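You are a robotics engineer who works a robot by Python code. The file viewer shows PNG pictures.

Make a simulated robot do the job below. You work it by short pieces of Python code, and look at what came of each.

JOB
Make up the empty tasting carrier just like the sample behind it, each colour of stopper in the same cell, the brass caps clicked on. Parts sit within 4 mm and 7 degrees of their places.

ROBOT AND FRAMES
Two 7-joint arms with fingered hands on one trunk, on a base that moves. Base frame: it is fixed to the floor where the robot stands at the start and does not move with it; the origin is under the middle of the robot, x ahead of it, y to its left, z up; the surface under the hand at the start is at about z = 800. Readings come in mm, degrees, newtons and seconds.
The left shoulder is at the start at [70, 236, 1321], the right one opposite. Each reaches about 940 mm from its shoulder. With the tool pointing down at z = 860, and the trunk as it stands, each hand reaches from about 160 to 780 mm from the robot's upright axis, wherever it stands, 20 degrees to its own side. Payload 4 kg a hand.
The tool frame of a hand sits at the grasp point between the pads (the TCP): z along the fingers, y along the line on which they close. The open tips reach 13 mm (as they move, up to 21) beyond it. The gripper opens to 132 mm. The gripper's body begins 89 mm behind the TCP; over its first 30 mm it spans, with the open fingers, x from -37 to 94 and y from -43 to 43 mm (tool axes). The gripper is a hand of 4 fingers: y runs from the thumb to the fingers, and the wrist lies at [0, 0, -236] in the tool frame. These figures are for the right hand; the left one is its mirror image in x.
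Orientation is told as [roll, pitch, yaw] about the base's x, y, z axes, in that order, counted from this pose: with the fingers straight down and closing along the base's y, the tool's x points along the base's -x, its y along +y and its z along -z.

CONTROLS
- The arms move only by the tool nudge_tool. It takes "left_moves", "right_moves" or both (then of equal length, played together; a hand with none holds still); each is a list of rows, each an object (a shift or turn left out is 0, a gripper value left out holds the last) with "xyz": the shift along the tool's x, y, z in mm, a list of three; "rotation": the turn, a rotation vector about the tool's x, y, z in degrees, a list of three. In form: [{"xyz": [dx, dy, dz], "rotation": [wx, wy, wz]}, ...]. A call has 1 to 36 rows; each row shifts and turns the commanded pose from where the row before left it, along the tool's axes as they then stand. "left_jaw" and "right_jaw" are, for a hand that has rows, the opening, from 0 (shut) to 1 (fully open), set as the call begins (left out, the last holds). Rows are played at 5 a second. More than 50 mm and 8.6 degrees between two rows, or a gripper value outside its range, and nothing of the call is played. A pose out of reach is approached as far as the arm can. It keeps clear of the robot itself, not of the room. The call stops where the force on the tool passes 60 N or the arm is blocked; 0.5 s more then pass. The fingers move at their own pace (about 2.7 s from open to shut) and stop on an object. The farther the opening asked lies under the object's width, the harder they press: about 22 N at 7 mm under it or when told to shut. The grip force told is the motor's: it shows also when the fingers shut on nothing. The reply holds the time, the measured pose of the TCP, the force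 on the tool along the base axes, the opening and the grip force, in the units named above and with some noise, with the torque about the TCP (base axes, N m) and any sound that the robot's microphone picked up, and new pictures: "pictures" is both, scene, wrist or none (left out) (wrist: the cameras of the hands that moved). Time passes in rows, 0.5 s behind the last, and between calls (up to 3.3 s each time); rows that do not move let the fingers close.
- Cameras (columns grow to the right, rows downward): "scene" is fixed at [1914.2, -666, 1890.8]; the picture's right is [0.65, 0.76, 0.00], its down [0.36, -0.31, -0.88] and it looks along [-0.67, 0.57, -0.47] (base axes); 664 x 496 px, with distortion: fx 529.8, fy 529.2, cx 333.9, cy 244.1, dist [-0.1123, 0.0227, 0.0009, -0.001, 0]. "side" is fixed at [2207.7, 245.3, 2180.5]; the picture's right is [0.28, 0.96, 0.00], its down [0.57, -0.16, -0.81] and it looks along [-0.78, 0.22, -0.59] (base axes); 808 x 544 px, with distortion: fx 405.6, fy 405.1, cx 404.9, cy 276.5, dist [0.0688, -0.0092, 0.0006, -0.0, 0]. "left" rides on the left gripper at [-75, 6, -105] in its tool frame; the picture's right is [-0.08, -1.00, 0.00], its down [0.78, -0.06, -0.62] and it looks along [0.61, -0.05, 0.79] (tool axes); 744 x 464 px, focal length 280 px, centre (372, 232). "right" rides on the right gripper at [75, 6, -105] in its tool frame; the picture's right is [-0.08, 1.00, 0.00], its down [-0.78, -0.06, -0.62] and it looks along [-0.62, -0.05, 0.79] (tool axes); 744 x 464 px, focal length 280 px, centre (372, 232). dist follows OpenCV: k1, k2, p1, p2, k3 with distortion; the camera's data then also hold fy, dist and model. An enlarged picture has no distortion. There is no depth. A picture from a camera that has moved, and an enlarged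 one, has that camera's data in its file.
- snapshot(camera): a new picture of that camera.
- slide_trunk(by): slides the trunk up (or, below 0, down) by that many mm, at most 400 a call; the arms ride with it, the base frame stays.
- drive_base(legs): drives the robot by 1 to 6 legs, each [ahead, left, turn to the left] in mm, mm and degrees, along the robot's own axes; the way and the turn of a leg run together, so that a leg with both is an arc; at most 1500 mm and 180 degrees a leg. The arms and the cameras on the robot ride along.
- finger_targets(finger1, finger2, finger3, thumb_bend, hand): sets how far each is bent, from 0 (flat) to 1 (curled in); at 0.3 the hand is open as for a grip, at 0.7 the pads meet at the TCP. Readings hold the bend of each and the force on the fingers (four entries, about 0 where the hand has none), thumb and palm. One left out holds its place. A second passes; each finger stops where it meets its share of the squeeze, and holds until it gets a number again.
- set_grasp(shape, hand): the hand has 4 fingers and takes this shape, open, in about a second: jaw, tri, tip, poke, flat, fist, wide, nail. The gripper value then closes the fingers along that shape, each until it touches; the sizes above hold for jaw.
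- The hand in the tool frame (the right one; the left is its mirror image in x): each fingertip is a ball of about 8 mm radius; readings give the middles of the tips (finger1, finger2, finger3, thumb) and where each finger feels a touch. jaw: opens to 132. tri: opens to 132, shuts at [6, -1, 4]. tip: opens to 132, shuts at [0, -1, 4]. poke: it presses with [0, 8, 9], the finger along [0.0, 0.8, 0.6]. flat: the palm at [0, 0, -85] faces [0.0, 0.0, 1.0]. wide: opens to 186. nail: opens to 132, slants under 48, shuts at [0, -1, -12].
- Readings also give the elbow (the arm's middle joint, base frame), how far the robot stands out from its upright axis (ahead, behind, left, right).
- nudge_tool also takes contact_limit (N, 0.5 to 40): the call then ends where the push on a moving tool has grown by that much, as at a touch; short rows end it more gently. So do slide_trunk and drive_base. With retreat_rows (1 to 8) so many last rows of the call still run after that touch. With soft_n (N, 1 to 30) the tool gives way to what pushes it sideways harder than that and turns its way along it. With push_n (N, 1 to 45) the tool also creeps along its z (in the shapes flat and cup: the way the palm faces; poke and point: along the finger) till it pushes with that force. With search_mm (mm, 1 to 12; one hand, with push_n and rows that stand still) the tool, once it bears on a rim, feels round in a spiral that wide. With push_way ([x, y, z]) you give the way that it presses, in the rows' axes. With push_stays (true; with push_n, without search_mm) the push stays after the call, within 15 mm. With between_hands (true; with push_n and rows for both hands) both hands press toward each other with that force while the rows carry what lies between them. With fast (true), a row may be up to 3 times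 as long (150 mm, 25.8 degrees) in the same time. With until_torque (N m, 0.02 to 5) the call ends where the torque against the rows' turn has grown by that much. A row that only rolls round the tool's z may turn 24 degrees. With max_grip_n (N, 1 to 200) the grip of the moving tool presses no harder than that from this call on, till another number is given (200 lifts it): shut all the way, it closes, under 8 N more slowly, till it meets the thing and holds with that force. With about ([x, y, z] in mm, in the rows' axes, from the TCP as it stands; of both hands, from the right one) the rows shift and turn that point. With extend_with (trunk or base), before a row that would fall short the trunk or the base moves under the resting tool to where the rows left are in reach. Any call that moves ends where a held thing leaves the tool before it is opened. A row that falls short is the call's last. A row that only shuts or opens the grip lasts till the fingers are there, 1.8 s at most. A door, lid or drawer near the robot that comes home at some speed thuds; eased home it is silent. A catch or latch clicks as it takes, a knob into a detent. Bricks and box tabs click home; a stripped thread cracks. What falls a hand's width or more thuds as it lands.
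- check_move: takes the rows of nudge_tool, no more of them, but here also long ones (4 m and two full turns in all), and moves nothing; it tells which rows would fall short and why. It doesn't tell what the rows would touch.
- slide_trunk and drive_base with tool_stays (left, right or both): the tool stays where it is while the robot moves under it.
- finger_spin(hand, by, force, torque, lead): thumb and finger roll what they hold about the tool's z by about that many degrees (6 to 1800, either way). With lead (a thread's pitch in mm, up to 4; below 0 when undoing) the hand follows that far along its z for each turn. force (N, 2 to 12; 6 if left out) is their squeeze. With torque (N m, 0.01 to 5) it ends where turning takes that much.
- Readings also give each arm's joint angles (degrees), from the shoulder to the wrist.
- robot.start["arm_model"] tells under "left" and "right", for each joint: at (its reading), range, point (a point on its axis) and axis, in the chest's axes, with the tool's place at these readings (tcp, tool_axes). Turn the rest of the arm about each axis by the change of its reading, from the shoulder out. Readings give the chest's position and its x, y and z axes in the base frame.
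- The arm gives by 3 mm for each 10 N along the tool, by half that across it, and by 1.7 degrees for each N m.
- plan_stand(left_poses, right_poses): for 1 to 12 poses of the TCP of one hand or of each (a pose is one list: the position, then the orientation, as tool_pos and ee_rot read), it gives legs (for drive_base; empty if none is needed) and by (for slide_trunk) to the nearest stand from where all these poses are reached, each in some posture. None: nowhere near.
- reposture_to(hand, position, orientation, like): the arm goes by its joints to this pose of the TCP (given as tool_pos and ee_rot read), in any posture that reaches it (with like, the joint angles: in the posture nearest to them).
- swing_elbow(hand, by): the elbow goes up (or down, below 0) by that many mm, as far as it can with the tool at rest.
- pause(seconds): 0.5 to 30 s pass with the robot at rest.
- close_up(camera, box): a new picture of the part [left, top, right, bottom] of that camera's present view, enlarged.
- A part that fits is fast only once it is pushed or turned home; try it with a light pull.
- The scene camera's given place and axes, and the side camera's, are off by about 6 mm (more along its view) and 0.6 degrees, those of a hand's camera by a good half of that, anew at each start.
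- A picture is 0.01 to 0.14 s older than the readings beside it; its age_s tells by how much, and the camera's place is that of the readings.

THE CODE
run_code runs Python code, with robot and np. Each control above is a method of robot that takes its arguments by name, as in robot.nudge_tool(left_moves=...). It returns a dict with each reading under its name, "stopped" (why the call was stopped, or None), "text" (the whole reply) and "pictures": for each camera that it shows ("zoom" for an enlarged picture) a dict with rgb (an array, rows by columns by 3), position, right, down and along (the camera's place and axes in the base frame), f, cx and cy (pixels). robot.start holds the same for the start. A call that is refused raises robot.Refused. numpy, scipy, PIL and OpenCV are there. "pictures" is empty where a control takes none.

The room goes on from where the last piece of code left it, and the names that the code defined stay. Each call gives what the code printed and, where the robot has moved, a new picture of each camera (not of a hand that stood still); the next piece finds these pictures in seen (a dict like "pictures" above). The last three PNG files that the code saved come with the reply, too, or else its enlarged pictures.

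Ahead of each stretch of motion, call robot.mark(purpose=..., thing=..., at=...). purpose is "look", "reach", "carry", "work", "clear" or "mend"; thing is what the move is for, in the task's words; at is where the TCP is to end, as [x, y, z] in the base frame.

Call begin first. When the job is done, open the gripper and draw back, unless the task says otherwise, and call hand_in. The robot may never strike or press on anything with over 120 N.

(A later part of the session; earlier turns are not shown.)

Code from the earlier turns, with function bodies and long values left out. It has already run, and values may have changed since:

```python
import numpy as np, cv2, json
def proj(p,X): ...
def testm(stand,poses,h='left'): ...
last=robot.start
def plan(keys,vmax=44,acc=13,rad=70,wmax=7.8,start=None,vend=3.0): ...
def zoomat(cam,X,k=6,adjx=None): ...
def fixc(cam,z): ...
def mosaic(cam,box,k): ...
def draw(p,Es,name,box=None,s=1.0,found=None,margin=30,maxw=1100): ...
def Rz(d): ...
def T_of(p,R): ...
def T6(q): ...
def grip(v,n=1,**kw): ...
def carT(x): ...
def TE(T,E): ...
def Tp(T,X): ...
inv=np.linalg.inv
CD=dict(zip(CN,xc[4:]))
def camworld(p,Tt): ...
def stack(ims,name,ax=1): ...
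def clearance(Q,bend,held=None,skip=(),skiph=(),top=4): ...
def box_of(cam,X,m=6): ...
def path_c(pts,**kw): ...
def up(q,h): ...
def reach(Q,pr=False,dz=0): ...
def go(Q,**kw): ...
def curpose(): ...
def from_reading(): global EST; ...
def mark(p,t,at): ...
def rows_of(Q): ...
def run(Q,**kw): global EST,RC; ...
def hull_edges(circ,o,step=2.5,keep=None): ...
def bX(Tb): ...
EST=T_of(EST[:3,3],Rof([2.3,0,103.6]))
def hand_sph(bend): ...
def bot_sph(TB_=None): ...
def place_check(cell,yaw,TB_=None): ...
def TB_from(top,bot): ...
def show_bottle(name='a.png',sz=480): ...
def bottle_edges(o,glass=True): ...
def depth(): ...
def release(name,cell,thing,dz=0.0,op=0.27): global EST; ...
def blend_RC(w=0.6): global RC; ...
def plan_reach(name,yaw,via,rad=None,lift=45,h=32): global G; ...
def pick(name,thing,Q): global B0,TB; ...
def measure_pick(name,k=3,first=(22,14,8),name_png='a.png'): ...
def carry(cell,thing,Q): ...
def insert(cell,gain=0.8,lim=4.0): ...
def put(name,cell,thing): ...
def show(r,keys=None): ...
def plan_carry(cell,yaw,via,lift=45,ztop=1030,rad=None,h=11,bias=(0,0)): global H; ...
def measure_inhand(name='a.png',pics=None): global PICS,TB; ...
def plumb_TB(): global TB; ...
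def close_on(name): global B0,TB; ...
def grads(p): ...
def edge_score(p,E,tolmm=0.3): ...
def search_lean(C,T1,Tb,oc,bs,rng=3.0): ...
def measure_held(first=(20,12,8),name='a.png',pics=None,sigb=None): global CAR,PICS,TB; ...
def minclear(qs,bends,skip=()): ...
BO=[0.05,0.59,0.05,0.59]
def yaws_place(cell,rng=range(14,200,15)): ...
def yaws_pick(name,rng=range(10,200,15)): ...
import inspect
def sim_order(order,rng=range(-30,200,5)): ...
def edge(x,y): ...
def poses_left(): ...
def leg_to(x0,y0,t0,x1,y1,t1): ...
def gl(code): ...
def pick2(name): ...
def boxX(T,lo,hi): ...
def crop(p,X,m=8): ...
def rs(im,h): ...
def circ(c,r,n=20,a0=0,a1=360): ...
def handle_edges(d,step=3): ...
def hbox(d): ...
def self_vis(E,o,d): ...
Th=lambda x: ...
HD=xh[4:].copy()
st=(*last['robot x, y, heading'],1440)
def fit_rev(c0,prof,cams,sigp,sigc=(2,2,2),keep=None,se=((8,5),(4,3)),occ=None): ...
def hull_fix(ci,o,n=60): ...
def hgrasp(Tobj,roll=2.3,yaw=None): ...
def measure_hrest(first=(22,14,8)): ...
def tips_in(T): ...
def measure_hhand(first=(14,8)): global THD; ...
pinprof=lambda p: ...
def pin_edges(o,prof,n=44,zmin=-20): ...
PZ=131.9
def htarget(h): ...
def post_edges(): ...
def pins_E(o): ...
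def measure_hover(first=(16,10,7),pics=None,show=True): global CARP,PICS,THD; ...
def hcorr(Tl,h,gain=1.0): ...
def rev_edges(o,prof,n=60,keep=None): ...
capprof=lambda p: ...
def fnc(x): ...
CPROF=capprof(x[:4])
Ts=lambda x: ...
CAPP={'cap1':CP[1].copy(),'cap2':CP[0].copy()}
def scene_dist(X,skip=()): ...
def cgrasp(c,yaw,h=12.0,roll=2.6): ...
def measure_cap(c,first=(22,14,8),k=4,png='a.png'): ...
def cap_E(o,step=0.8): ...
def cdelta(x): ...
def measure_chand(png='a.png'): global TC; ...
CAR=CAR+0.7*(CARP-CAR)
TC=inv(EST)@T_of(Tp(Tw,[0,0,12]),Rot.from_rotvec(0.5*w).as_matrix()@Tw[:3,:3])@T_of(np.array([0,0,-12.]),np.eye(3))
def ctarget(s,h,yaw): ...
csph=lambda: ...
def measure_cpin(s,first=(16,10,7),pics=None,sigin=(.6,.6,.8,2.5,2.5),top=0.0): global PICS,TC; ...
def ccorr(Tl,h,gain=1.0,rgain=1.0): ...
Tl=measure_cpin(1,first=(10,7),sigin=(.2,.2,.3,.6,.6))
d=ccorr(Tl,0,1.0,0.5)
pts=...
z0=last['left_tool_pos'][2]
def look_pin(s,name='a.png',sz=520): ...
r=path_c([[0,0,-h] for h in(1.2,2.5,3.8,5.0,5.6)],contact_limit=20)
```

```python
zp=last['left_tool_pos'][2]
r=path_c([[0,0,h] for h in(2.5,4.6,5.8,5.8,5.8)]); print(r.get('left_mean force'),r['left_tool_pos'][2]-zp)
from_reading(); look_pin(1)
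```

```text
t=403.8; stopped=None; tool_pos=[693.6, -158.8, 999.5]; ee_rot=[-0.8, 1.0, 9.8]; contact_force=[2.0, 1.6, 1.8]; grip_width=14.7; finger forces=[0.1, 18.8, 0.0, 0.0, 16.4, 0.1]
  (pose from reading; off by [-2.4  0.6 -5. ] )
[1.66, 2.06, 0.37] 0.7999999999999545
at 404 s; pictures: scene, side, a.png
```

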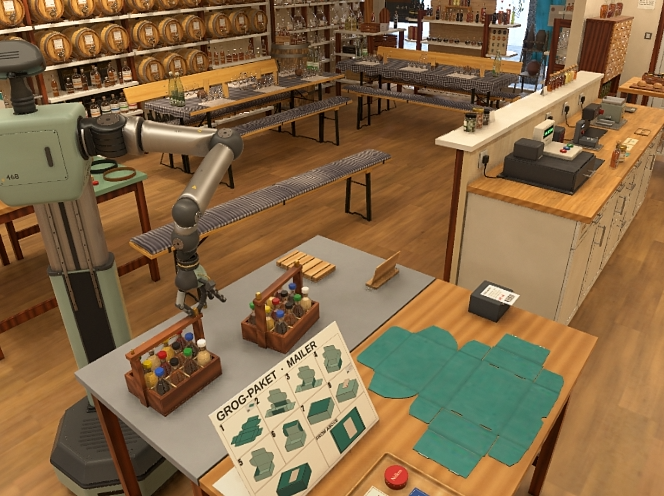

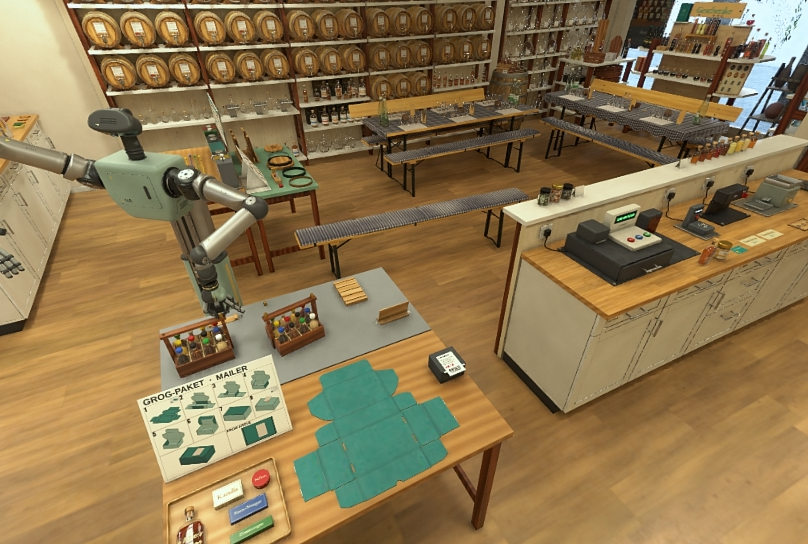

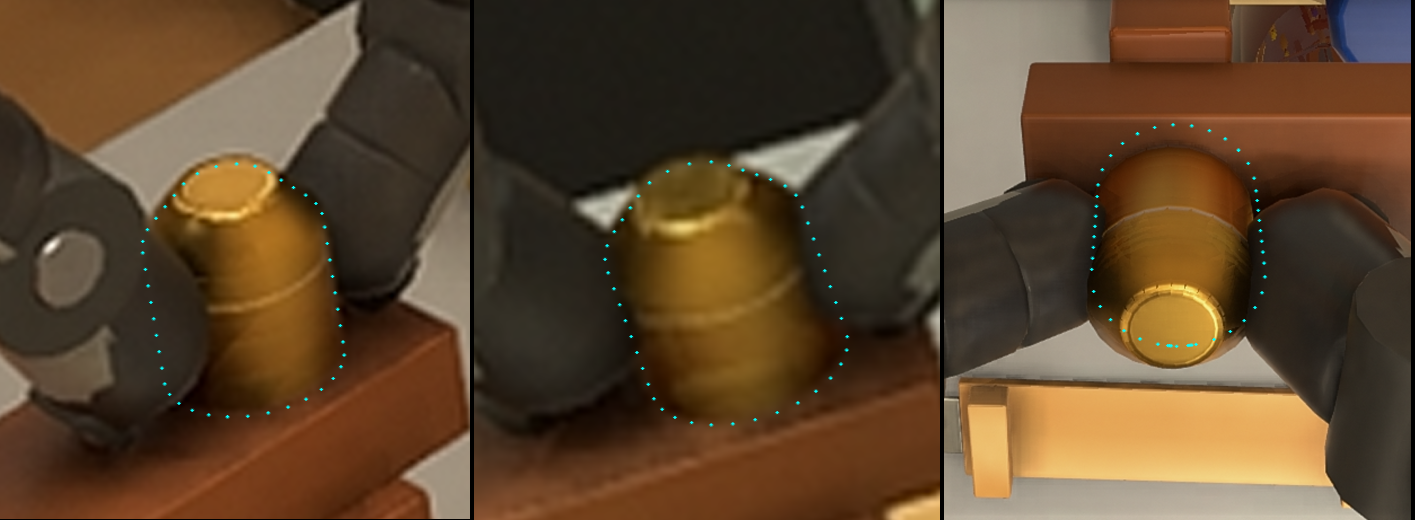

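```python
zp=last['left_tool_pos'][2]
r=path_c([[0,0,h] for h in(1.6,1.6,1.6)]); print(r.get('left_mean force'),r['left_tool_pos'][2]-zp)
from_reading(); look_pin(1)
```

```text
t=404.5; stopped=None; tool_pos=[693.5, -158.8, 999.9]; ee_rot=[-0.8, 1.1, 9.9]; contact_force=[1.5, 1.6, -1.5]; grip_width=14.5; finger forces=[0.1, 18.0, 0.0, 0.0, 16.0, 0.1]
[1.63, 1.52, -1.47] 0.39999999999997726
at 405 s; pictures: scene, side, a.png
```

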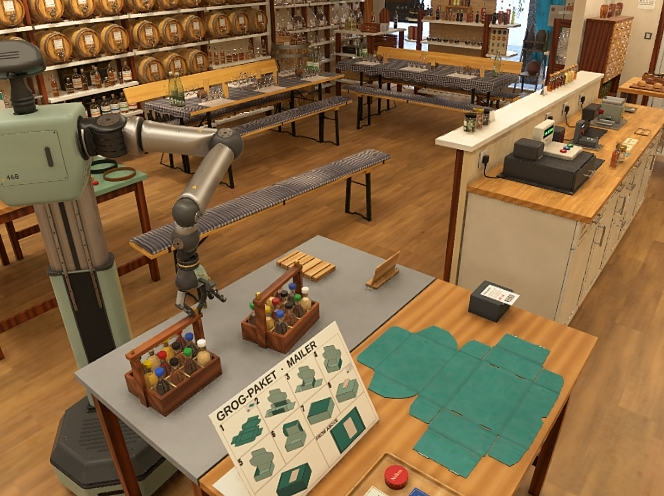

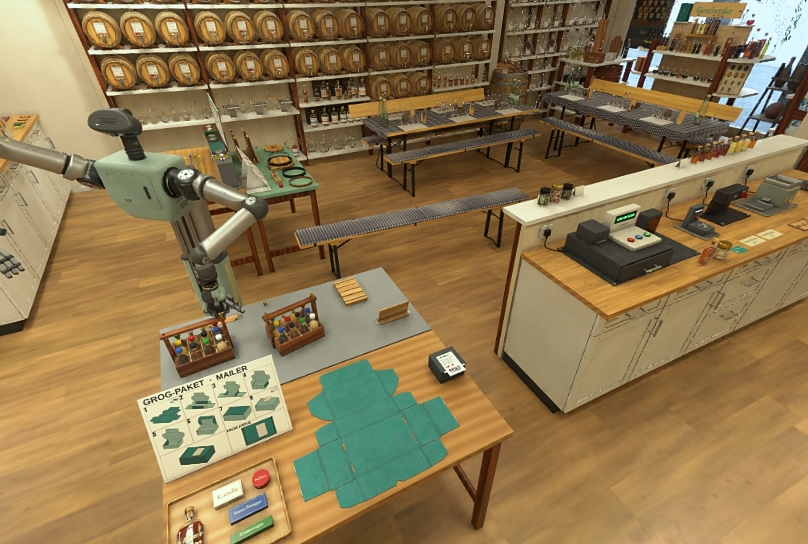

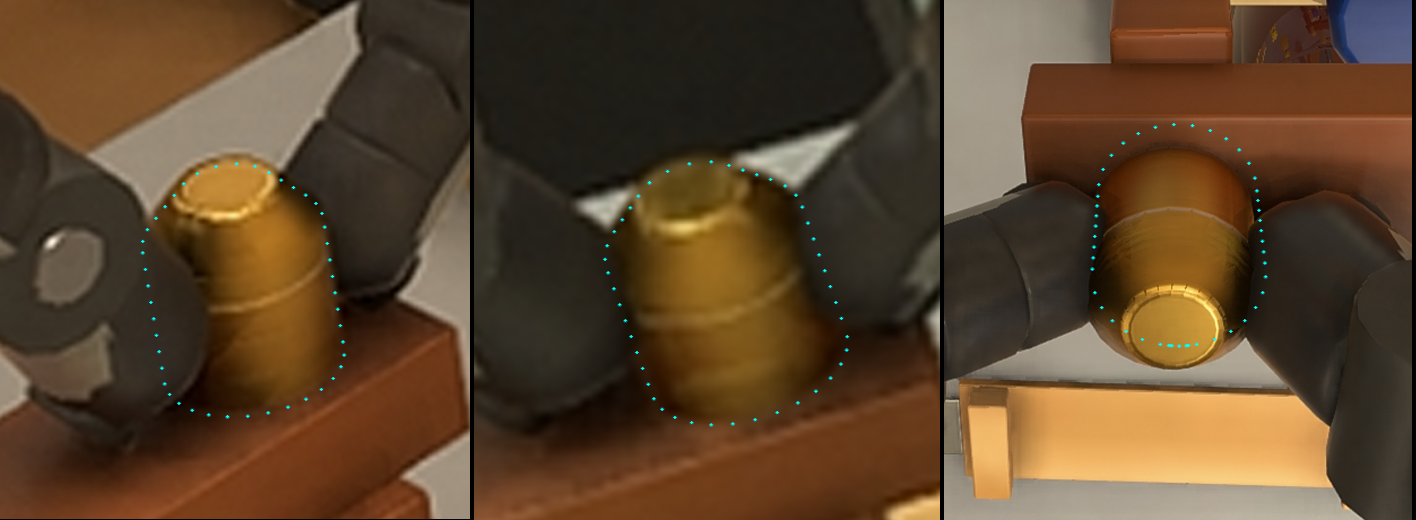

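```python
CAPP['capL']=Tp(carT(CAR),[0,110.1,119.2]); RC=EST[:3,:3].copy()
c0=curpose(); G=cgrasp(CAPP['cap2'],12,h=12.0,roll=0.5)
Q=plan([up(list(c0),34),[600,-108,1020],[G[0]+14,G[1]-8,915,0.5,0,12],up(G,32)],rad=[20,60,45])
print(len(Q)); clearance(Q[2:],BO,top=6); reach(np.vstack([Q,[G]]))
t_=robot.check_move(left_moves=rows_of(np.vstack([Q,[G]])))['text']; assert 'every row is in reach' in t_, t_
mark('clear','brass cap',up(list(c0),34)); r=grip(0.25)
from_reading(); c0=curpose()
Q=plan([up(list(c0),34),[600,-108,1020],[G[0]+14,G[1]-8,915,0.5,0,12],up(G,32)],rad=[20,60,45])
mark('reach','brass cap',G); go(Q)
x=measure_cap(CAPP['cap2']); print('off',curpose()-np.array(up(G,32)))
```

```text
15
clear: [(('hand', 'capL'), (14.2, 0.0)), (('hand', 'cap2'), (19.9, 12.0)), (('hand', 'posts'), (23.8, 0.25)), (('hand', 'bar'), (29.3, 0.0)), (('hand', 'table'), (33.8, 12.0)), (('hand', 'sample'), (79.9, 0.0))]
joint margins [14, 12, 12, 13, 14, 13, 11, 11, 11, 13, 17, 21, 24, 25, 31]
t=406.2; stopped=None; tool_pos=[694.0, -159.8, 1001.1]; ee_rot=[-0.8, 1.1, 9.8]; contact_force=[0.4, 0.5, -0.9]; grip_width=33.4; finger forces=[0.0, 0.1, 0.0, 0.0, 0.1, 0.0]
t=409.7; stopped=None; tool_pos=[425.8, -5.8, 847.4]; ee_rot=[0.5, 0.3, 11.7]; contact_force=[0.0, -0.7, 0.0]; grip_width=33.4; finger forces=[0.0, 0.1, 0.0, 0.0, 0.0, 0.0]
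n,med|r|: [(101, 0.31)]
dTool [-1.18  2.47 -0.16]
reading-vision [ 1.88 -2.55  2.75] [-0.02  0.15 -0.26]
a.png origin 311 112 scale 1.4408
off [-1.48  4.44 -0.32 -0.01  0.15 -0.04]
at 410 s; pictures: scene, left, side, a.png
```

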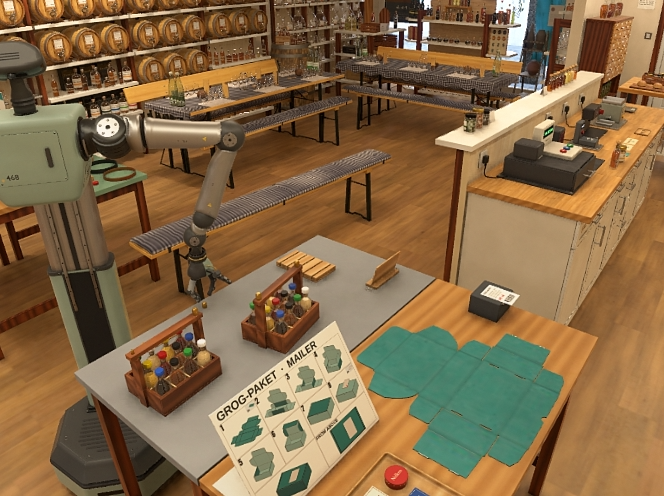

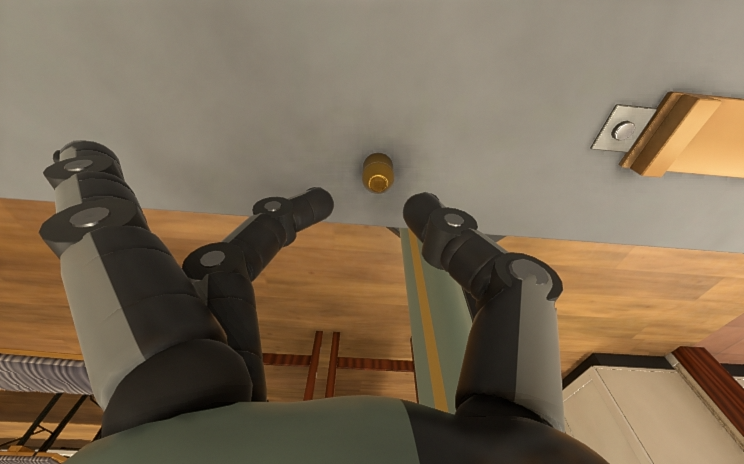

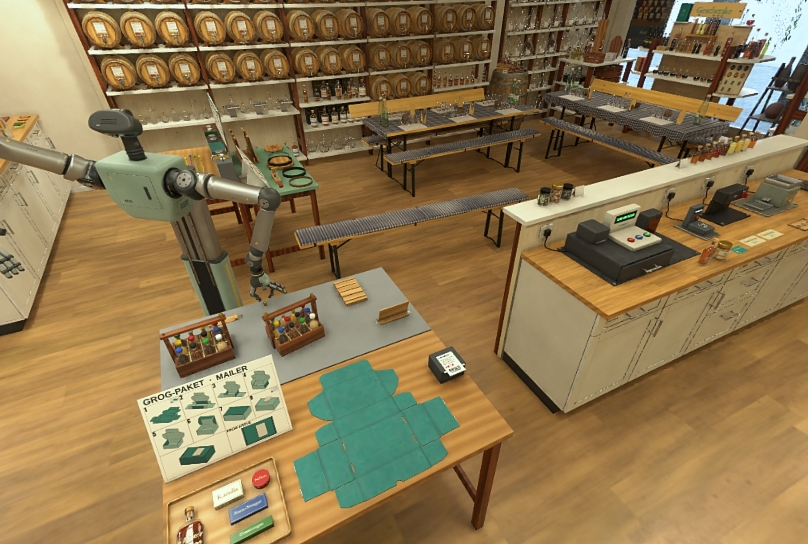

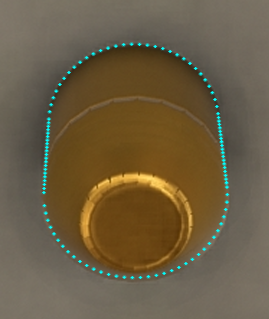

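```python
blend_RC(0.5); c0=curpose(); tg=np.array(up(G,0.5)); tg[:2]+=0.1*(c0[:2]-tg[:2])
fz=np.array([0,.12,.33,.56,.76,.91,1.]); fl=np.array([0,.35,.8,1,1,1,1.])
Qd=c0+fl[:,None]*(tg-c0); Qd[:,2]=c0[2]+fz*(tg[2]-c0[2])
r=run(Qd,contact_limit=3); print(r['left_fingertips'])
x=measure_cap(CAPP['cap2'],first=(12,8)); d=EST[:3,:3].T@(curpose()[:3]-G[:3]); print('off in tool',d); print(tips_in(T_of(CAPP['cap2'],Rz(12))))
assert abs(d[0])<1.5 and abs(d[1])<2.5 and abs(d[2])<1.8
r=grip(0.0,n=1,max_grip_n=18); print(r['left_fingertips'],r['left_touch'],r['left_bend'],r['left_grasp_force'])
TC=inv(EST)@T_of(CAPP['cap2'],np.eye(3)); CAP0=CAPP.pop('cap2'); measure_chand()
```

```text
t=411.4; stopped=None; tool_pos=[428.7, -10.4, 816.5]; ee_rot=[0.8, 0.0, 11.6]; contact_force=[0.0, 0.3, 0.4]; grip_width=33.4; finger forces=[0.0, 0.0, 0.0, 0.1, 0.0, 0.1]
[[-23.0, 101.1, -11.9], [-0.3, 24.0, 5.2], [22.8, 103.8, -12.6], [0.0, -26.4, 2.8]]
n,med|r|: [(107, 0.3)]
dTool [-0.53 -0.39 -0.29]
reading-vision [ 2.45 -1.72  3.12] [ 0.16  0.03 -0.31]
a.png origin 252 100 scale 1.2718
off in tool [-0.62 -1.15 -0.43]
[[ 23.78 100.33  29.54]
 [  0.96  23.46  11.59]
 [-22.02 103.1   30.27]
 [  0.58 -26.96  13.43]]
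t=413.1; stopped=None; tool_pos=[428.2, -10.2, 816.3]; ee_rot=[0.8, 0.0, 11.6]; contact_force=[0.2, -0.2, 0.7]; grip_width=15.0; finger forces=[0.0, 14.8, 0.0, 0.0, 15.1, 0.1]
[[-23.1, 91.7, -3.0], [0.0, 13.5, 4.3], [22.4, 92.3, -3.8], [-0.5, -15.8, 2.3]] [None, [1.8, 8.1, 2.6], None, [0.2, -9.8, 3.1]] [0.12, 0.67, 0.11, 0.66] 18.6
n,med|r|: [(72, 0.47)]
d [-1.79 -1.42  0.54  3.72 -0.83] grip point in tool [ 2.66 -0.48  3.98] axis in world [-0.01 -0.06  1.  ]
a.png origin 222 54 scale 1.2571
at 413 s; pictures: scene, left, side, a.png
```

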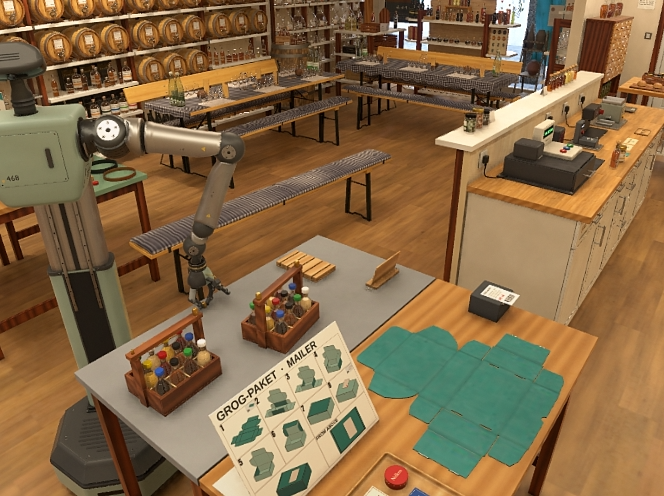

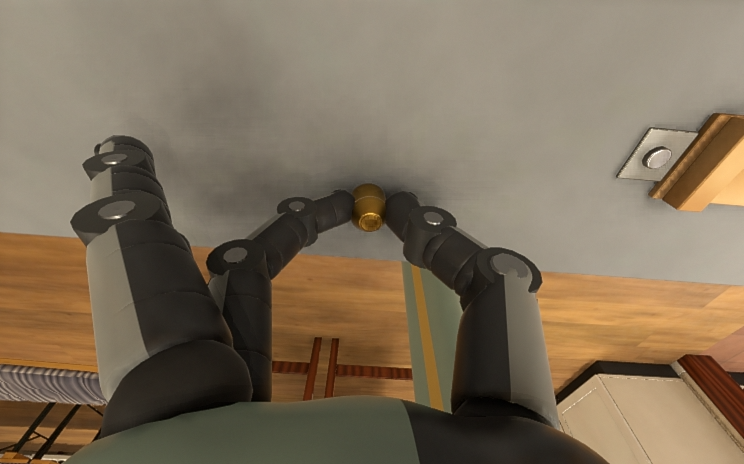

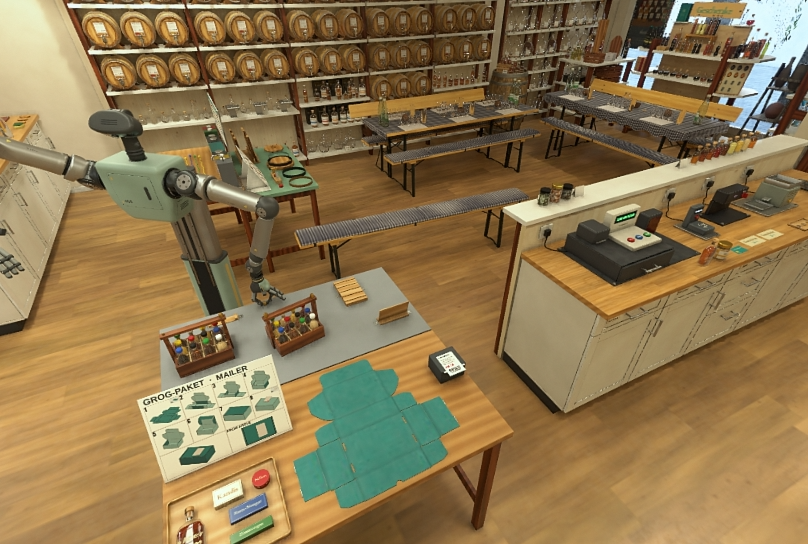

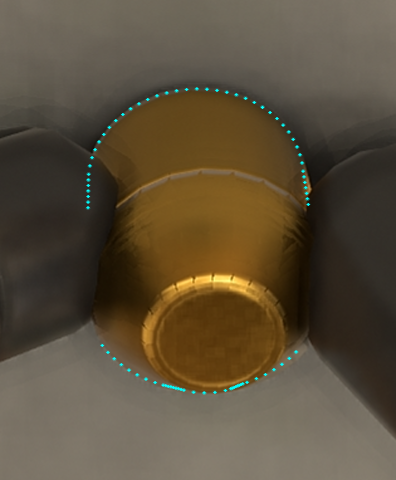

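```python
for y in(10,-10,-20,-30,50):
    q_=ctarget(-1,-13,y); print(y,np.round(q_,1),end=' '); hs_=hand_sph([.27,.67,.27,.66]); idle=np.abs(hs_[:,0])>20
    D=scene_dist(Tp(T6(q_),hs_[:,:3]),('posts',)); print('idle to bar',round(float((D['bar']-hs_[:,3])[idle].min()),1),'tips to bar',round(float((D['bar']-hs_[:,3])[~idle].min()),1),testm(st,[q_]))
H=ctarget(-1,7,-20); c0=curpose()
Q=plan([up(list(c0),42),[560,-160,965],[700,-330,1042],[H[0],H[1],1042]+H[3:],H],rad=[26,70,35,16],acc=9,vmax=40)
print(len(Q)); clearance(Q[3:],[.27,.67,.27,.66],csph(),top=8,skip=('table',)); reach(Q); print(Q[::2].round(0))
```

```text
10 [ 748.9 -370.7  998.1   -2.8    1.6   10. ] idle to bar 1.2 tips to bar 2.0 [24]
-10 [ 749.1 -371.7  998.1   -2.8    1.6  -10. ] idle to bar 0.9 tips to bar 2.0 [23]
-20 [ 749.1 -372.2  998.1   -2.8    1.6  -20. ] idle to bar 7.8 tips to bar 2.0 [23]
-30 [ 749.  -372.6  998.1   -2.8    1.6  -30. ] idle to bar 19.3 tips to bar 2.0 [22]
50 [ 747.6 -369.3  998.1   -2.8    1.6   50. ] idle to bar 6.4 tips to bar 2.0 [24]
22
clear: [(('held', 'posts'), (2.9, 18.0)), (('hand', 'posts'), (10.7, 18.0)), (('hand', 'bar'), (13.1, 9.75)), (('hand', 'capL'), (13.8, 9.75)), (('held', 'bar'), (15.9, 18.0)), (('held', 'red1'), (53.7, 8.5)), (('hand', 'red1'), (55.9, 8.5)), (('held', 'yellow1'), (58.9, 9.5))]
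joint margins [29, 26, 22, 20, 17, 15, 13, 13, 13, 14, 13, 12, 14, 16, 18, 19, 20, 21, 21, 22, 22]
[[ 426.   -9.  813.    1.    0.   12.]
 [ 427.   -9.  837.    1.    0.   12.]
 [ 444.  -29.  870.    1.    0.   12.]
 [ 483.  -73.  902.    0.    0.    9.]
 [ 528. -124.  939.   -0.    0.    4.]
 [ 573. -176.  971.   -1.    1.   -3.]
 [ 619. -231.  997.   -2.    1.  -10.]
 [ 665. -287. 1023.   -2.    1.  -16.]
 [ 708. -336. 1041.   -3.    2.  -19.]
 [ 740. -364. 1042.   -3.    2.  -20.]
 [ 749. -372. 1024.   -3.    2.  -20.]]
at 413 s; pictures: none, as the robot has not moved
```

```python
H=ctarget(-1,7,-26)
Q=plan([up(list(c0),42),[565,-180,990],[700,-335,1044],[H[0],H[1],1043]+H[3:],H],rad=[26,70,35,16],acc=9,vmax=40)
print(len(Q)); clearance(Q[3:-3],[.27,.67,.27,.66],csph(),top=5,skip=('table',)); reach(Q)
mark('carry','brass cap',ctarget(-1,-13,-26)); r=go(Q); print(r['left_touch'],r['left_bend'])
Tl=measure_cpin(-1)
```

```text
22
clear: [(('hand', 'capL'), (18.0, 9.5)), (('hand', 'bar'), (21.9, 9.75)), (('hand', 'posts'), (24.2, 9.5)), (('held', 'posts'), (28.2, 15.0)), (('held', 'bar'), (40.6, 15.0))]
joint margins [29, 26, 22, 19, 17, 14, 12, 10, 10, 11, 11, 11, 14, 16, 18, 19, 20, 21, 21, 22, 22]
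t=417.7; stopped=None; tool_pos=[749.2, -375.8, 1020.3]; ee_rot=[-2.4, 1.4, -25.8]; contact_force=[-0.2, 0.0, -0.3]; grip_width=15.4; finger forces=[0.0, 16.3, 0.0, 0.0, 16.7, 0.0]
[None, [1.2, 9.1, 2.8], None, [1.0, -9.0, 3.1]] [0.27, 0.67, 0.18, 0.66]
n,med|r|: [(301, 0.24), (249, 0.45), (220, 0.42)]
dIn [ 2.72 -0.51  2.94  6.46  6.48] dTool [-0.81  0.47 -3.18] dPin [0.12 0.23 0.54] dBar [-0.76 -0.09  0.2 ]
reading-vision [ 1.32 -2.85  5.4 ] [ 0.31 -0.35  0.23]
mouth rel. pin tip [ 0.04 -0.95  6.3 ] lean (deg, a b) [-1.03 -9.05] sd [0.79 0.71]
at 418 s; pictures: scene, left, side, a.png
```

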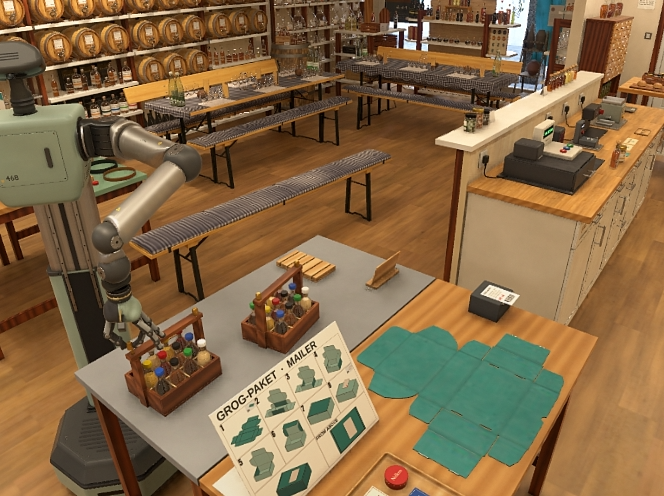

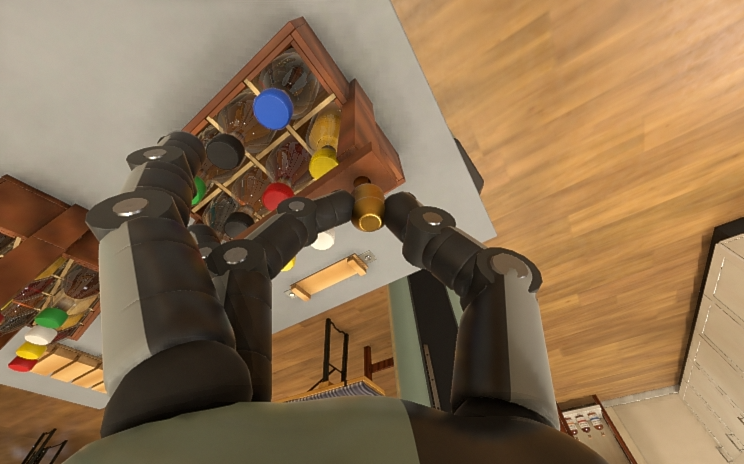

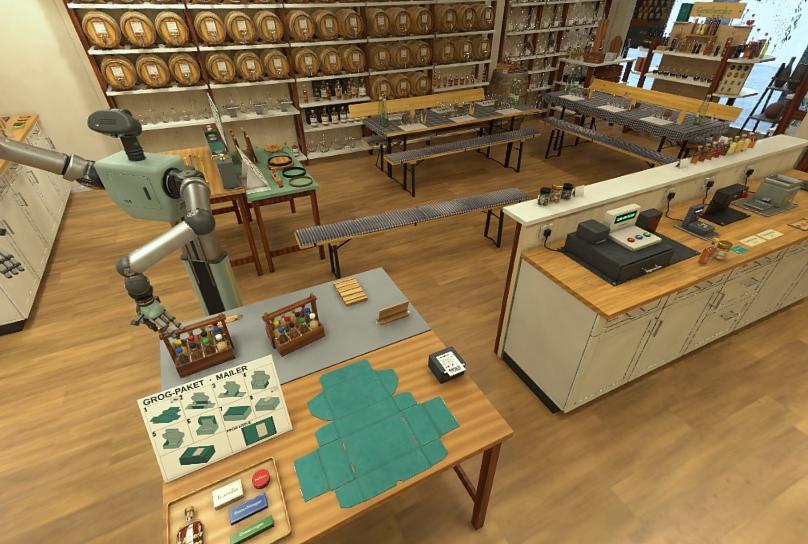

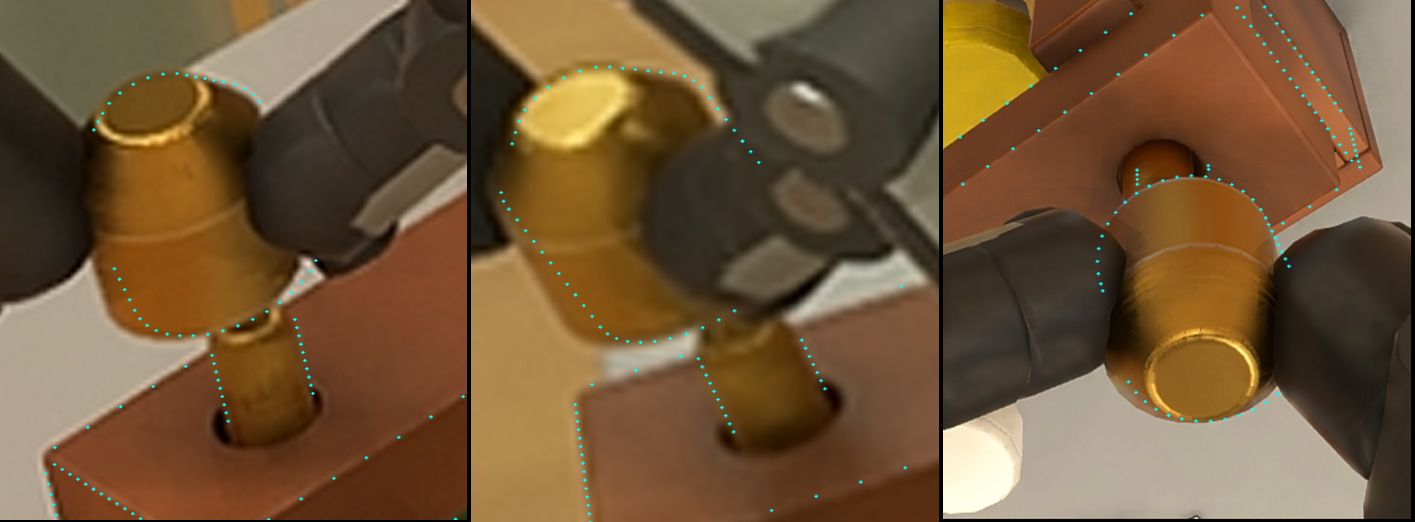

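```python
TC=TC@inv(cdelta(np.array([2.72,-0.51,2.94,6.46,6.48]))); TCs=TC.copy(); print(Tp(TC,[0,0,12]))
src=inspect.getsource(measure_cpin)
src=src.replace("top=0.0):","x0=None,commit=True,verb=True):").replace("x=np.zeros(14); EHn","x=np.zeros(14); x[5:8]=0 if x0 is None else x0; EHn").replace("verbose=se[0]==3)","verbose=verb and se[0]==3)")
src=src.replace("    T1,Tk,Tc,C=parts(x); print('dIn'","    sc=[edge_score(c_,TE(parts(x)[1],e),0.2)/len(e) for c_,e in zip(parts(x)[3],E1)]\n    if not commit: return x,sc\n    print('scores',np.round(sc,2)); T1,Tk,Tc,C=parts(x); print('dIn'")
exec(src)
from_reading(); res=[]
for x0 in[(0,0,0),(0,-2,0),(-2,-2,0),(2,-2,0),(0,-3.5,0),(0,-2,-2),(0,0,-2),(-2,0,-1)]:
    x,sc=measure_cpin(-1,first=(10,7),pics=PICS,x0=x0,commit=False,verb=False); print(x0,x[:8],np.round(sc,2)); res.append((sum(sc),x0))
Tl=measure_cpin(-1,first=(10,7),pics=PICS,x0=max(res)[1])
```

```text
[ 2.67 -0.48  3.98]
(0, 0, 0) [ 2.7  -0.37  3.02  5.91  6.24 -0.5   1.33 -3.21] [0.74 0.67 0.79]
(0, -2, 0) [ 1.08  0.24  1.67  1.15  1.42  0.84 -1.12 -1.17] [0.91 0.8  0.87]
(-2, -2, 0) [ 1.31  0.37  1.97  0.79  1.86  0.34 -1.14 -1.64] [0.91 0.81 0.88]
(2, -2, 0) [ 1.08  0.24  1.67  1.15  1.42  0.83 -1.12 -1.17] [0.91 0.8  0.87]
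(0, -3.5, 0) [ 1.08  0.24  1.67  1.15  1.43  0.84 -1.12 -1.17] [0.92 0.8  0.87]
(0, -2, -2) [ 1.08  0.24  1.67  1.15  1.43  0.83 -1.12 -1.17] [0.91 0.8  0.87]
(0, 0, -2) [ 1.08  0.24  1.67  1.15  1.42  0.84 -1.12 -1.17] [0.91 0.8  0.87]
(-2, 0, -1) [ 0.92  0.13  1.49  1.44  0.82 -5.96  0.72 -6.16] [0.93 0.45 0.86]
n,med|r|: [(310, 0.17), (243, 0.35), (207, 0.25)]
scores [0.91 0.81 0.88]
dIn [1.31 0.37 1.97 0.79 1.86] dTool [ 0.34 -1.14 -1.64] dPin [0.18 0.16 0.55] dBar [-0.78  0.1   0.21]
reading-vision [ 0.56 -0.26  3.94] [ 0.03  0.   -0.22]
mouth rel. pin tip [-0.29 -3.35  6.63] lean (deg, a b) [ 0.15 -2.13] sd [0.34 0.35]
at 418 s; pictures: a.png
```

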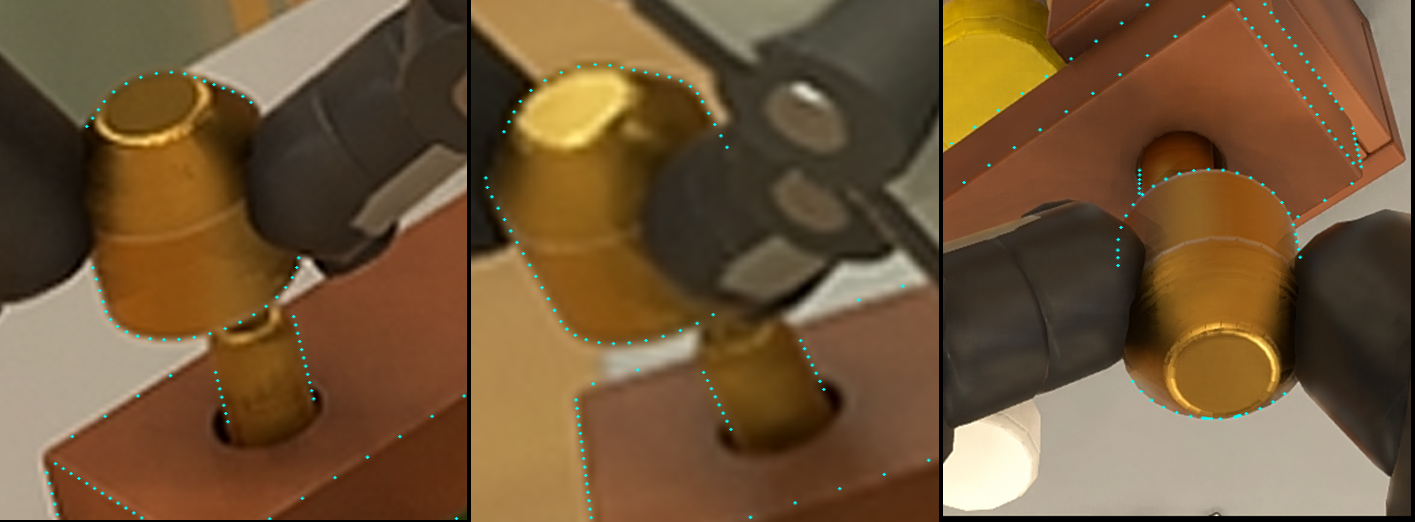

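```python
blend_RC(0.5); d=ccorr(Tl,2.4,0.95,0.7); print(d)
r=path_c([d*[.5,.5,.3,.5,.5,.5],d*[.9,.9,.7,.9,.9,.9],d],contact_limit=3)
Tl=measure_cpin(-1,first=(10,7),sigin=(.2,.2,.3,.6,.6))
```

```text
[ 0.25  3.55 -4.21 -1.49 -0.1   0.  ]
t=418.8; stopped=None; tool_pos=[748.5, -373.3, 1016.9]; ee_rot=[-3.6, 0.4, -25.9]; contact_force=[-0.4, -0.2, 0.1]; grip_width=15.4; finger forces=[0.0, 16.4, 0.0, 0.0, 16.7, 0.0]
n,med|r|: [(288, 0.19), (226, 0.37), (243, 0.24)]
scores [0.92 0.82 0.87]
dIn [-0.11  0.05 -0.04 -0.08 -0.21] dTool [ 0.87 -0.26 -0.34] dPin [-0.43  0.22  0.42] dBar [-0.45 -0.03  0.15]
reading-vision [-0.19 -1.07  3.87] [-0.06  0.07 -0.3 ]
mouth rel. pin tip [ 1.13 -0.64  3.37] lean (deg, a b) [-0.03 -0.42] sd [0.31 0.28]
at 419 s; pictures: scene, left, side, a.png
```

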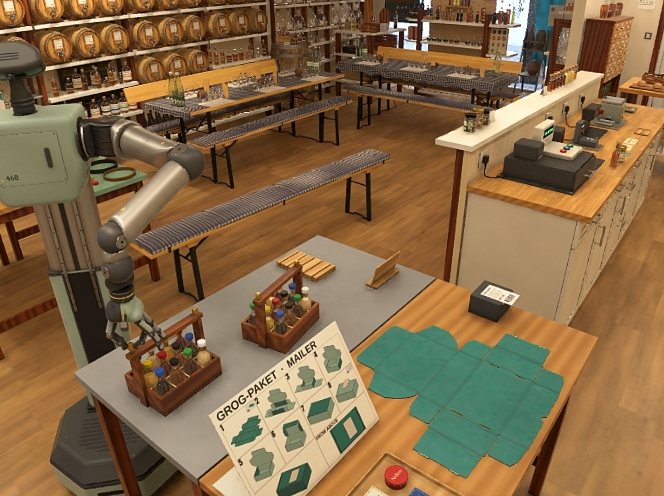

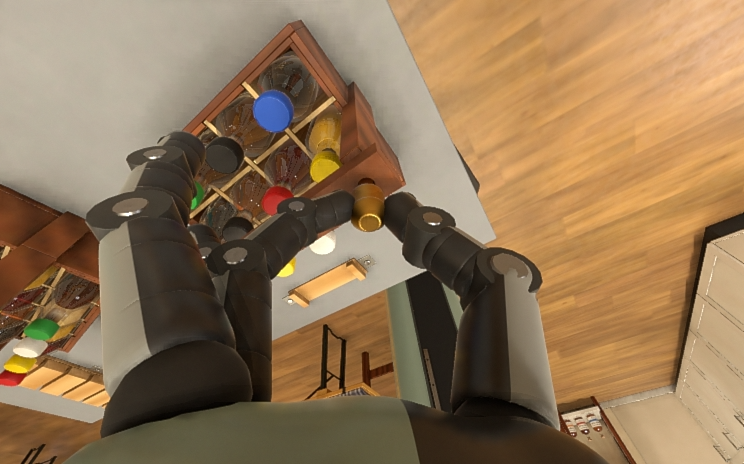

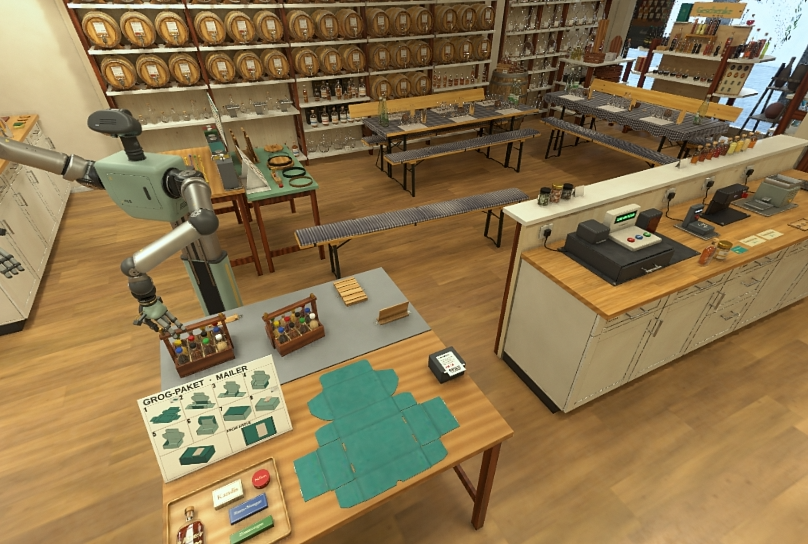

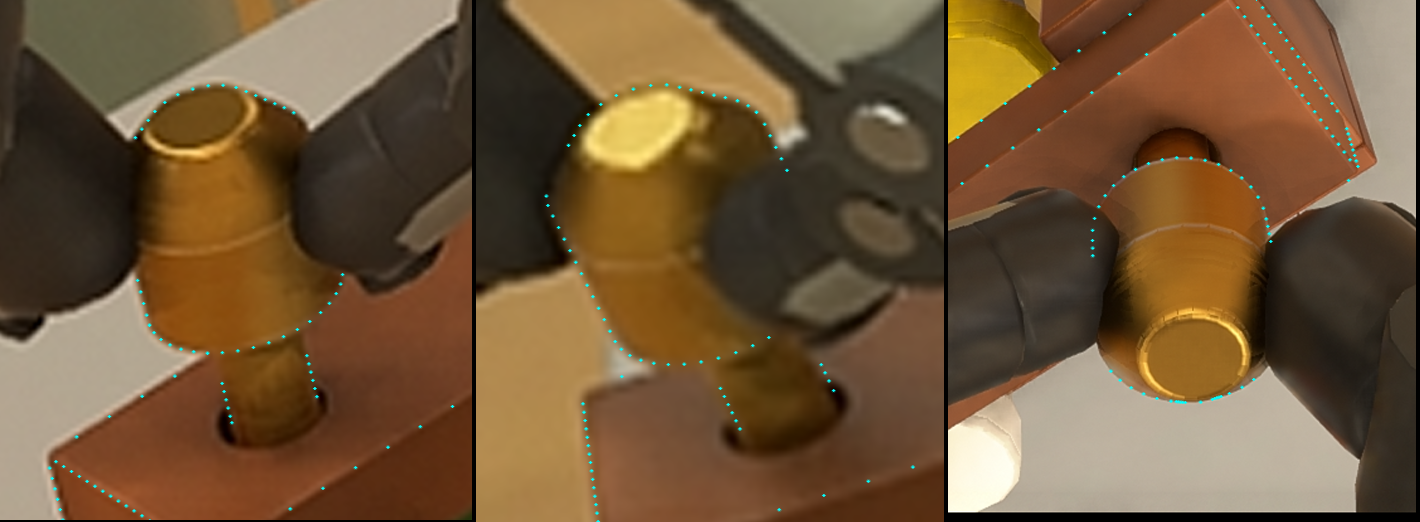

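```python
Tl[:3,3]=[0.7,-0.55,3.5]; d=ccorr(Tl,0,1.0,0.0); print(d)
pts=[np.r_[d[:2]*f,d[2]+h,d[3:]*f] for f,h in[(.7,2.2),(1,0.8),(1,-0.5),(1,-1.9),(1,-3.6),(1,-5.6),(1,-7.6),(1,-9.6),(1,-11),(1,-12.2),(1,-12.9)]]
z0=last['left_tool_pos'][2]
r=path_c(pts,contact_limit=4); print('went down',z0-r['left_tool_pos'][2],r['left_touch'],r.get('heard'))
look_pin(-1)
```

```text
[-0.7   0.55 -3.5  -0.    0.    0.  ]
t=421.5; stopped=None; tool_pos=[748.6, -372.7, 1000.7]; ee_rot=[-3.6, 0.4, -25.9]; contact_force=[0.7, -0.2, 2.3]; grip_width=15.0; finger forces=[0.0, 8.5, 0.0, 0.0, 10.1, 0.0]
went down 16.199999999999932 [None, [0.7, 8.9, 3.5], None, [1.5, -9.2, 2.6]] None
at 422 s; pictures: scene, left, side, a.png
```

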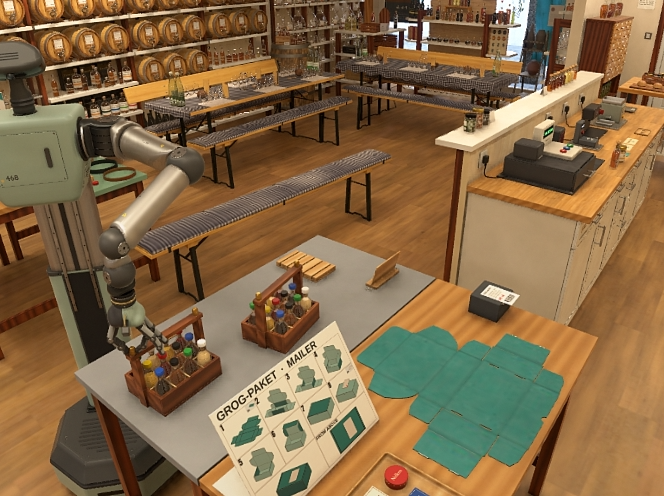

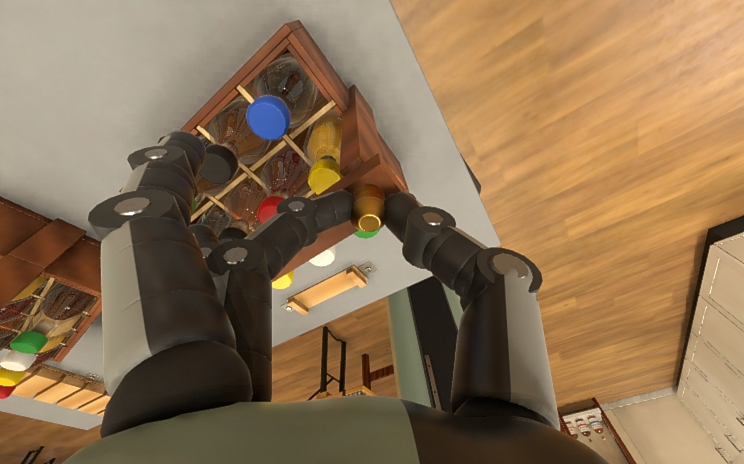

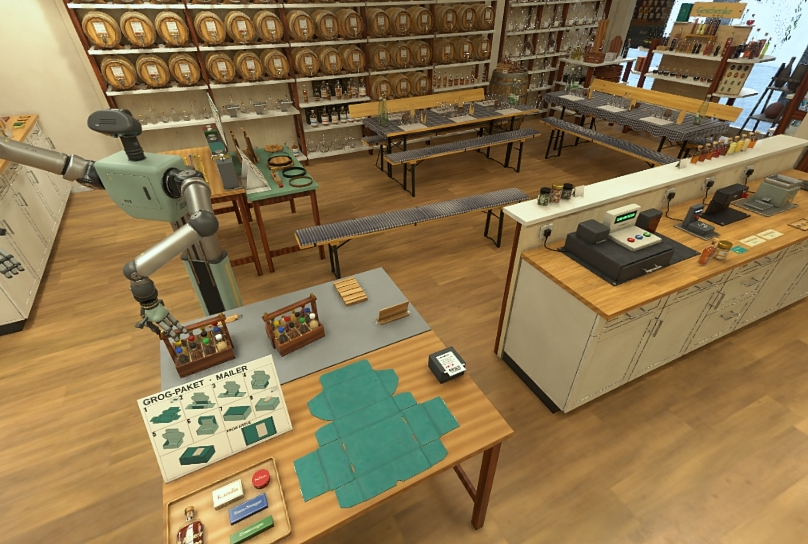

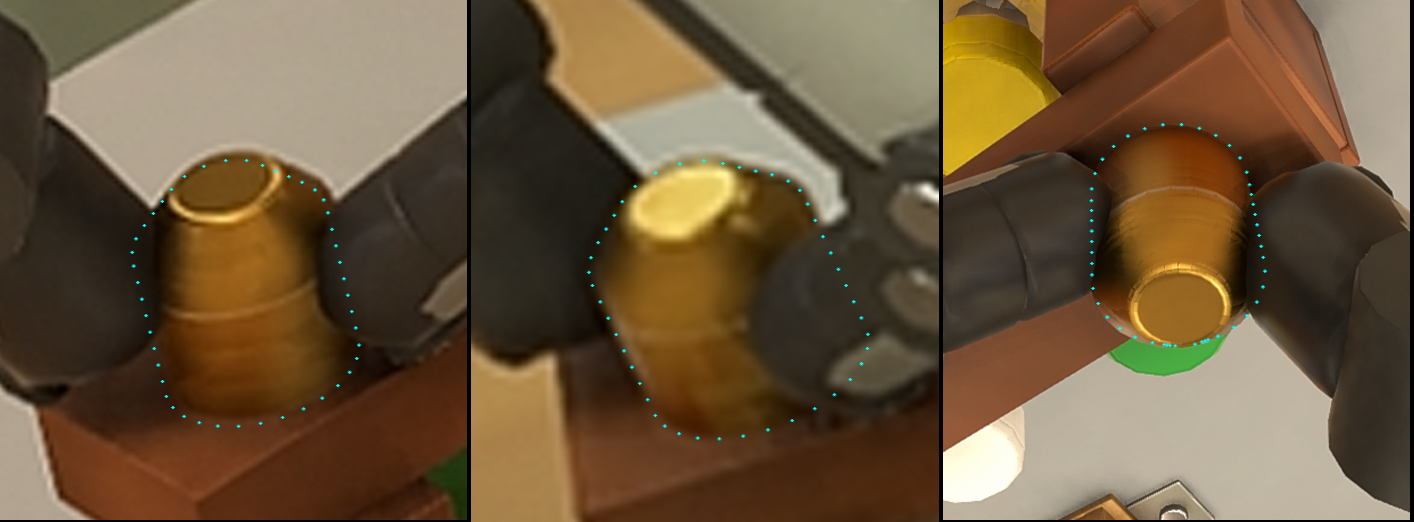

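```python
mark('work','brass cap',up(list(curpose()),-1))
r=path_c([[0,0,-h] for h in(1.2,2.5,3.8,5.0,5.6)],contact_limit=20)
print(r['left_touch'],r['left_grasp_force'],r.get('heard'))
from_reading(); look_pin(-1)
```

```text
t=422.7; stopped=None; tool_pos=[748.4, -373.4, 999.2]; ee_rot=[-3.5, 0.2, -25.8]; contact_force=[0.6, 0.3, 9.5]; grip_width=14.8; finger forces=[0.0, 18.1, 0.0, 0.1, 17.0, 0.0]
  (pose from reading; off by [-0.38 -0.14  5.87] )
[None, [1.4, 9.4, 4.8], None, [1.2, -8.2, 1.9]] 18.1 None
at 423 s; pictures: scene, side, a.png
```

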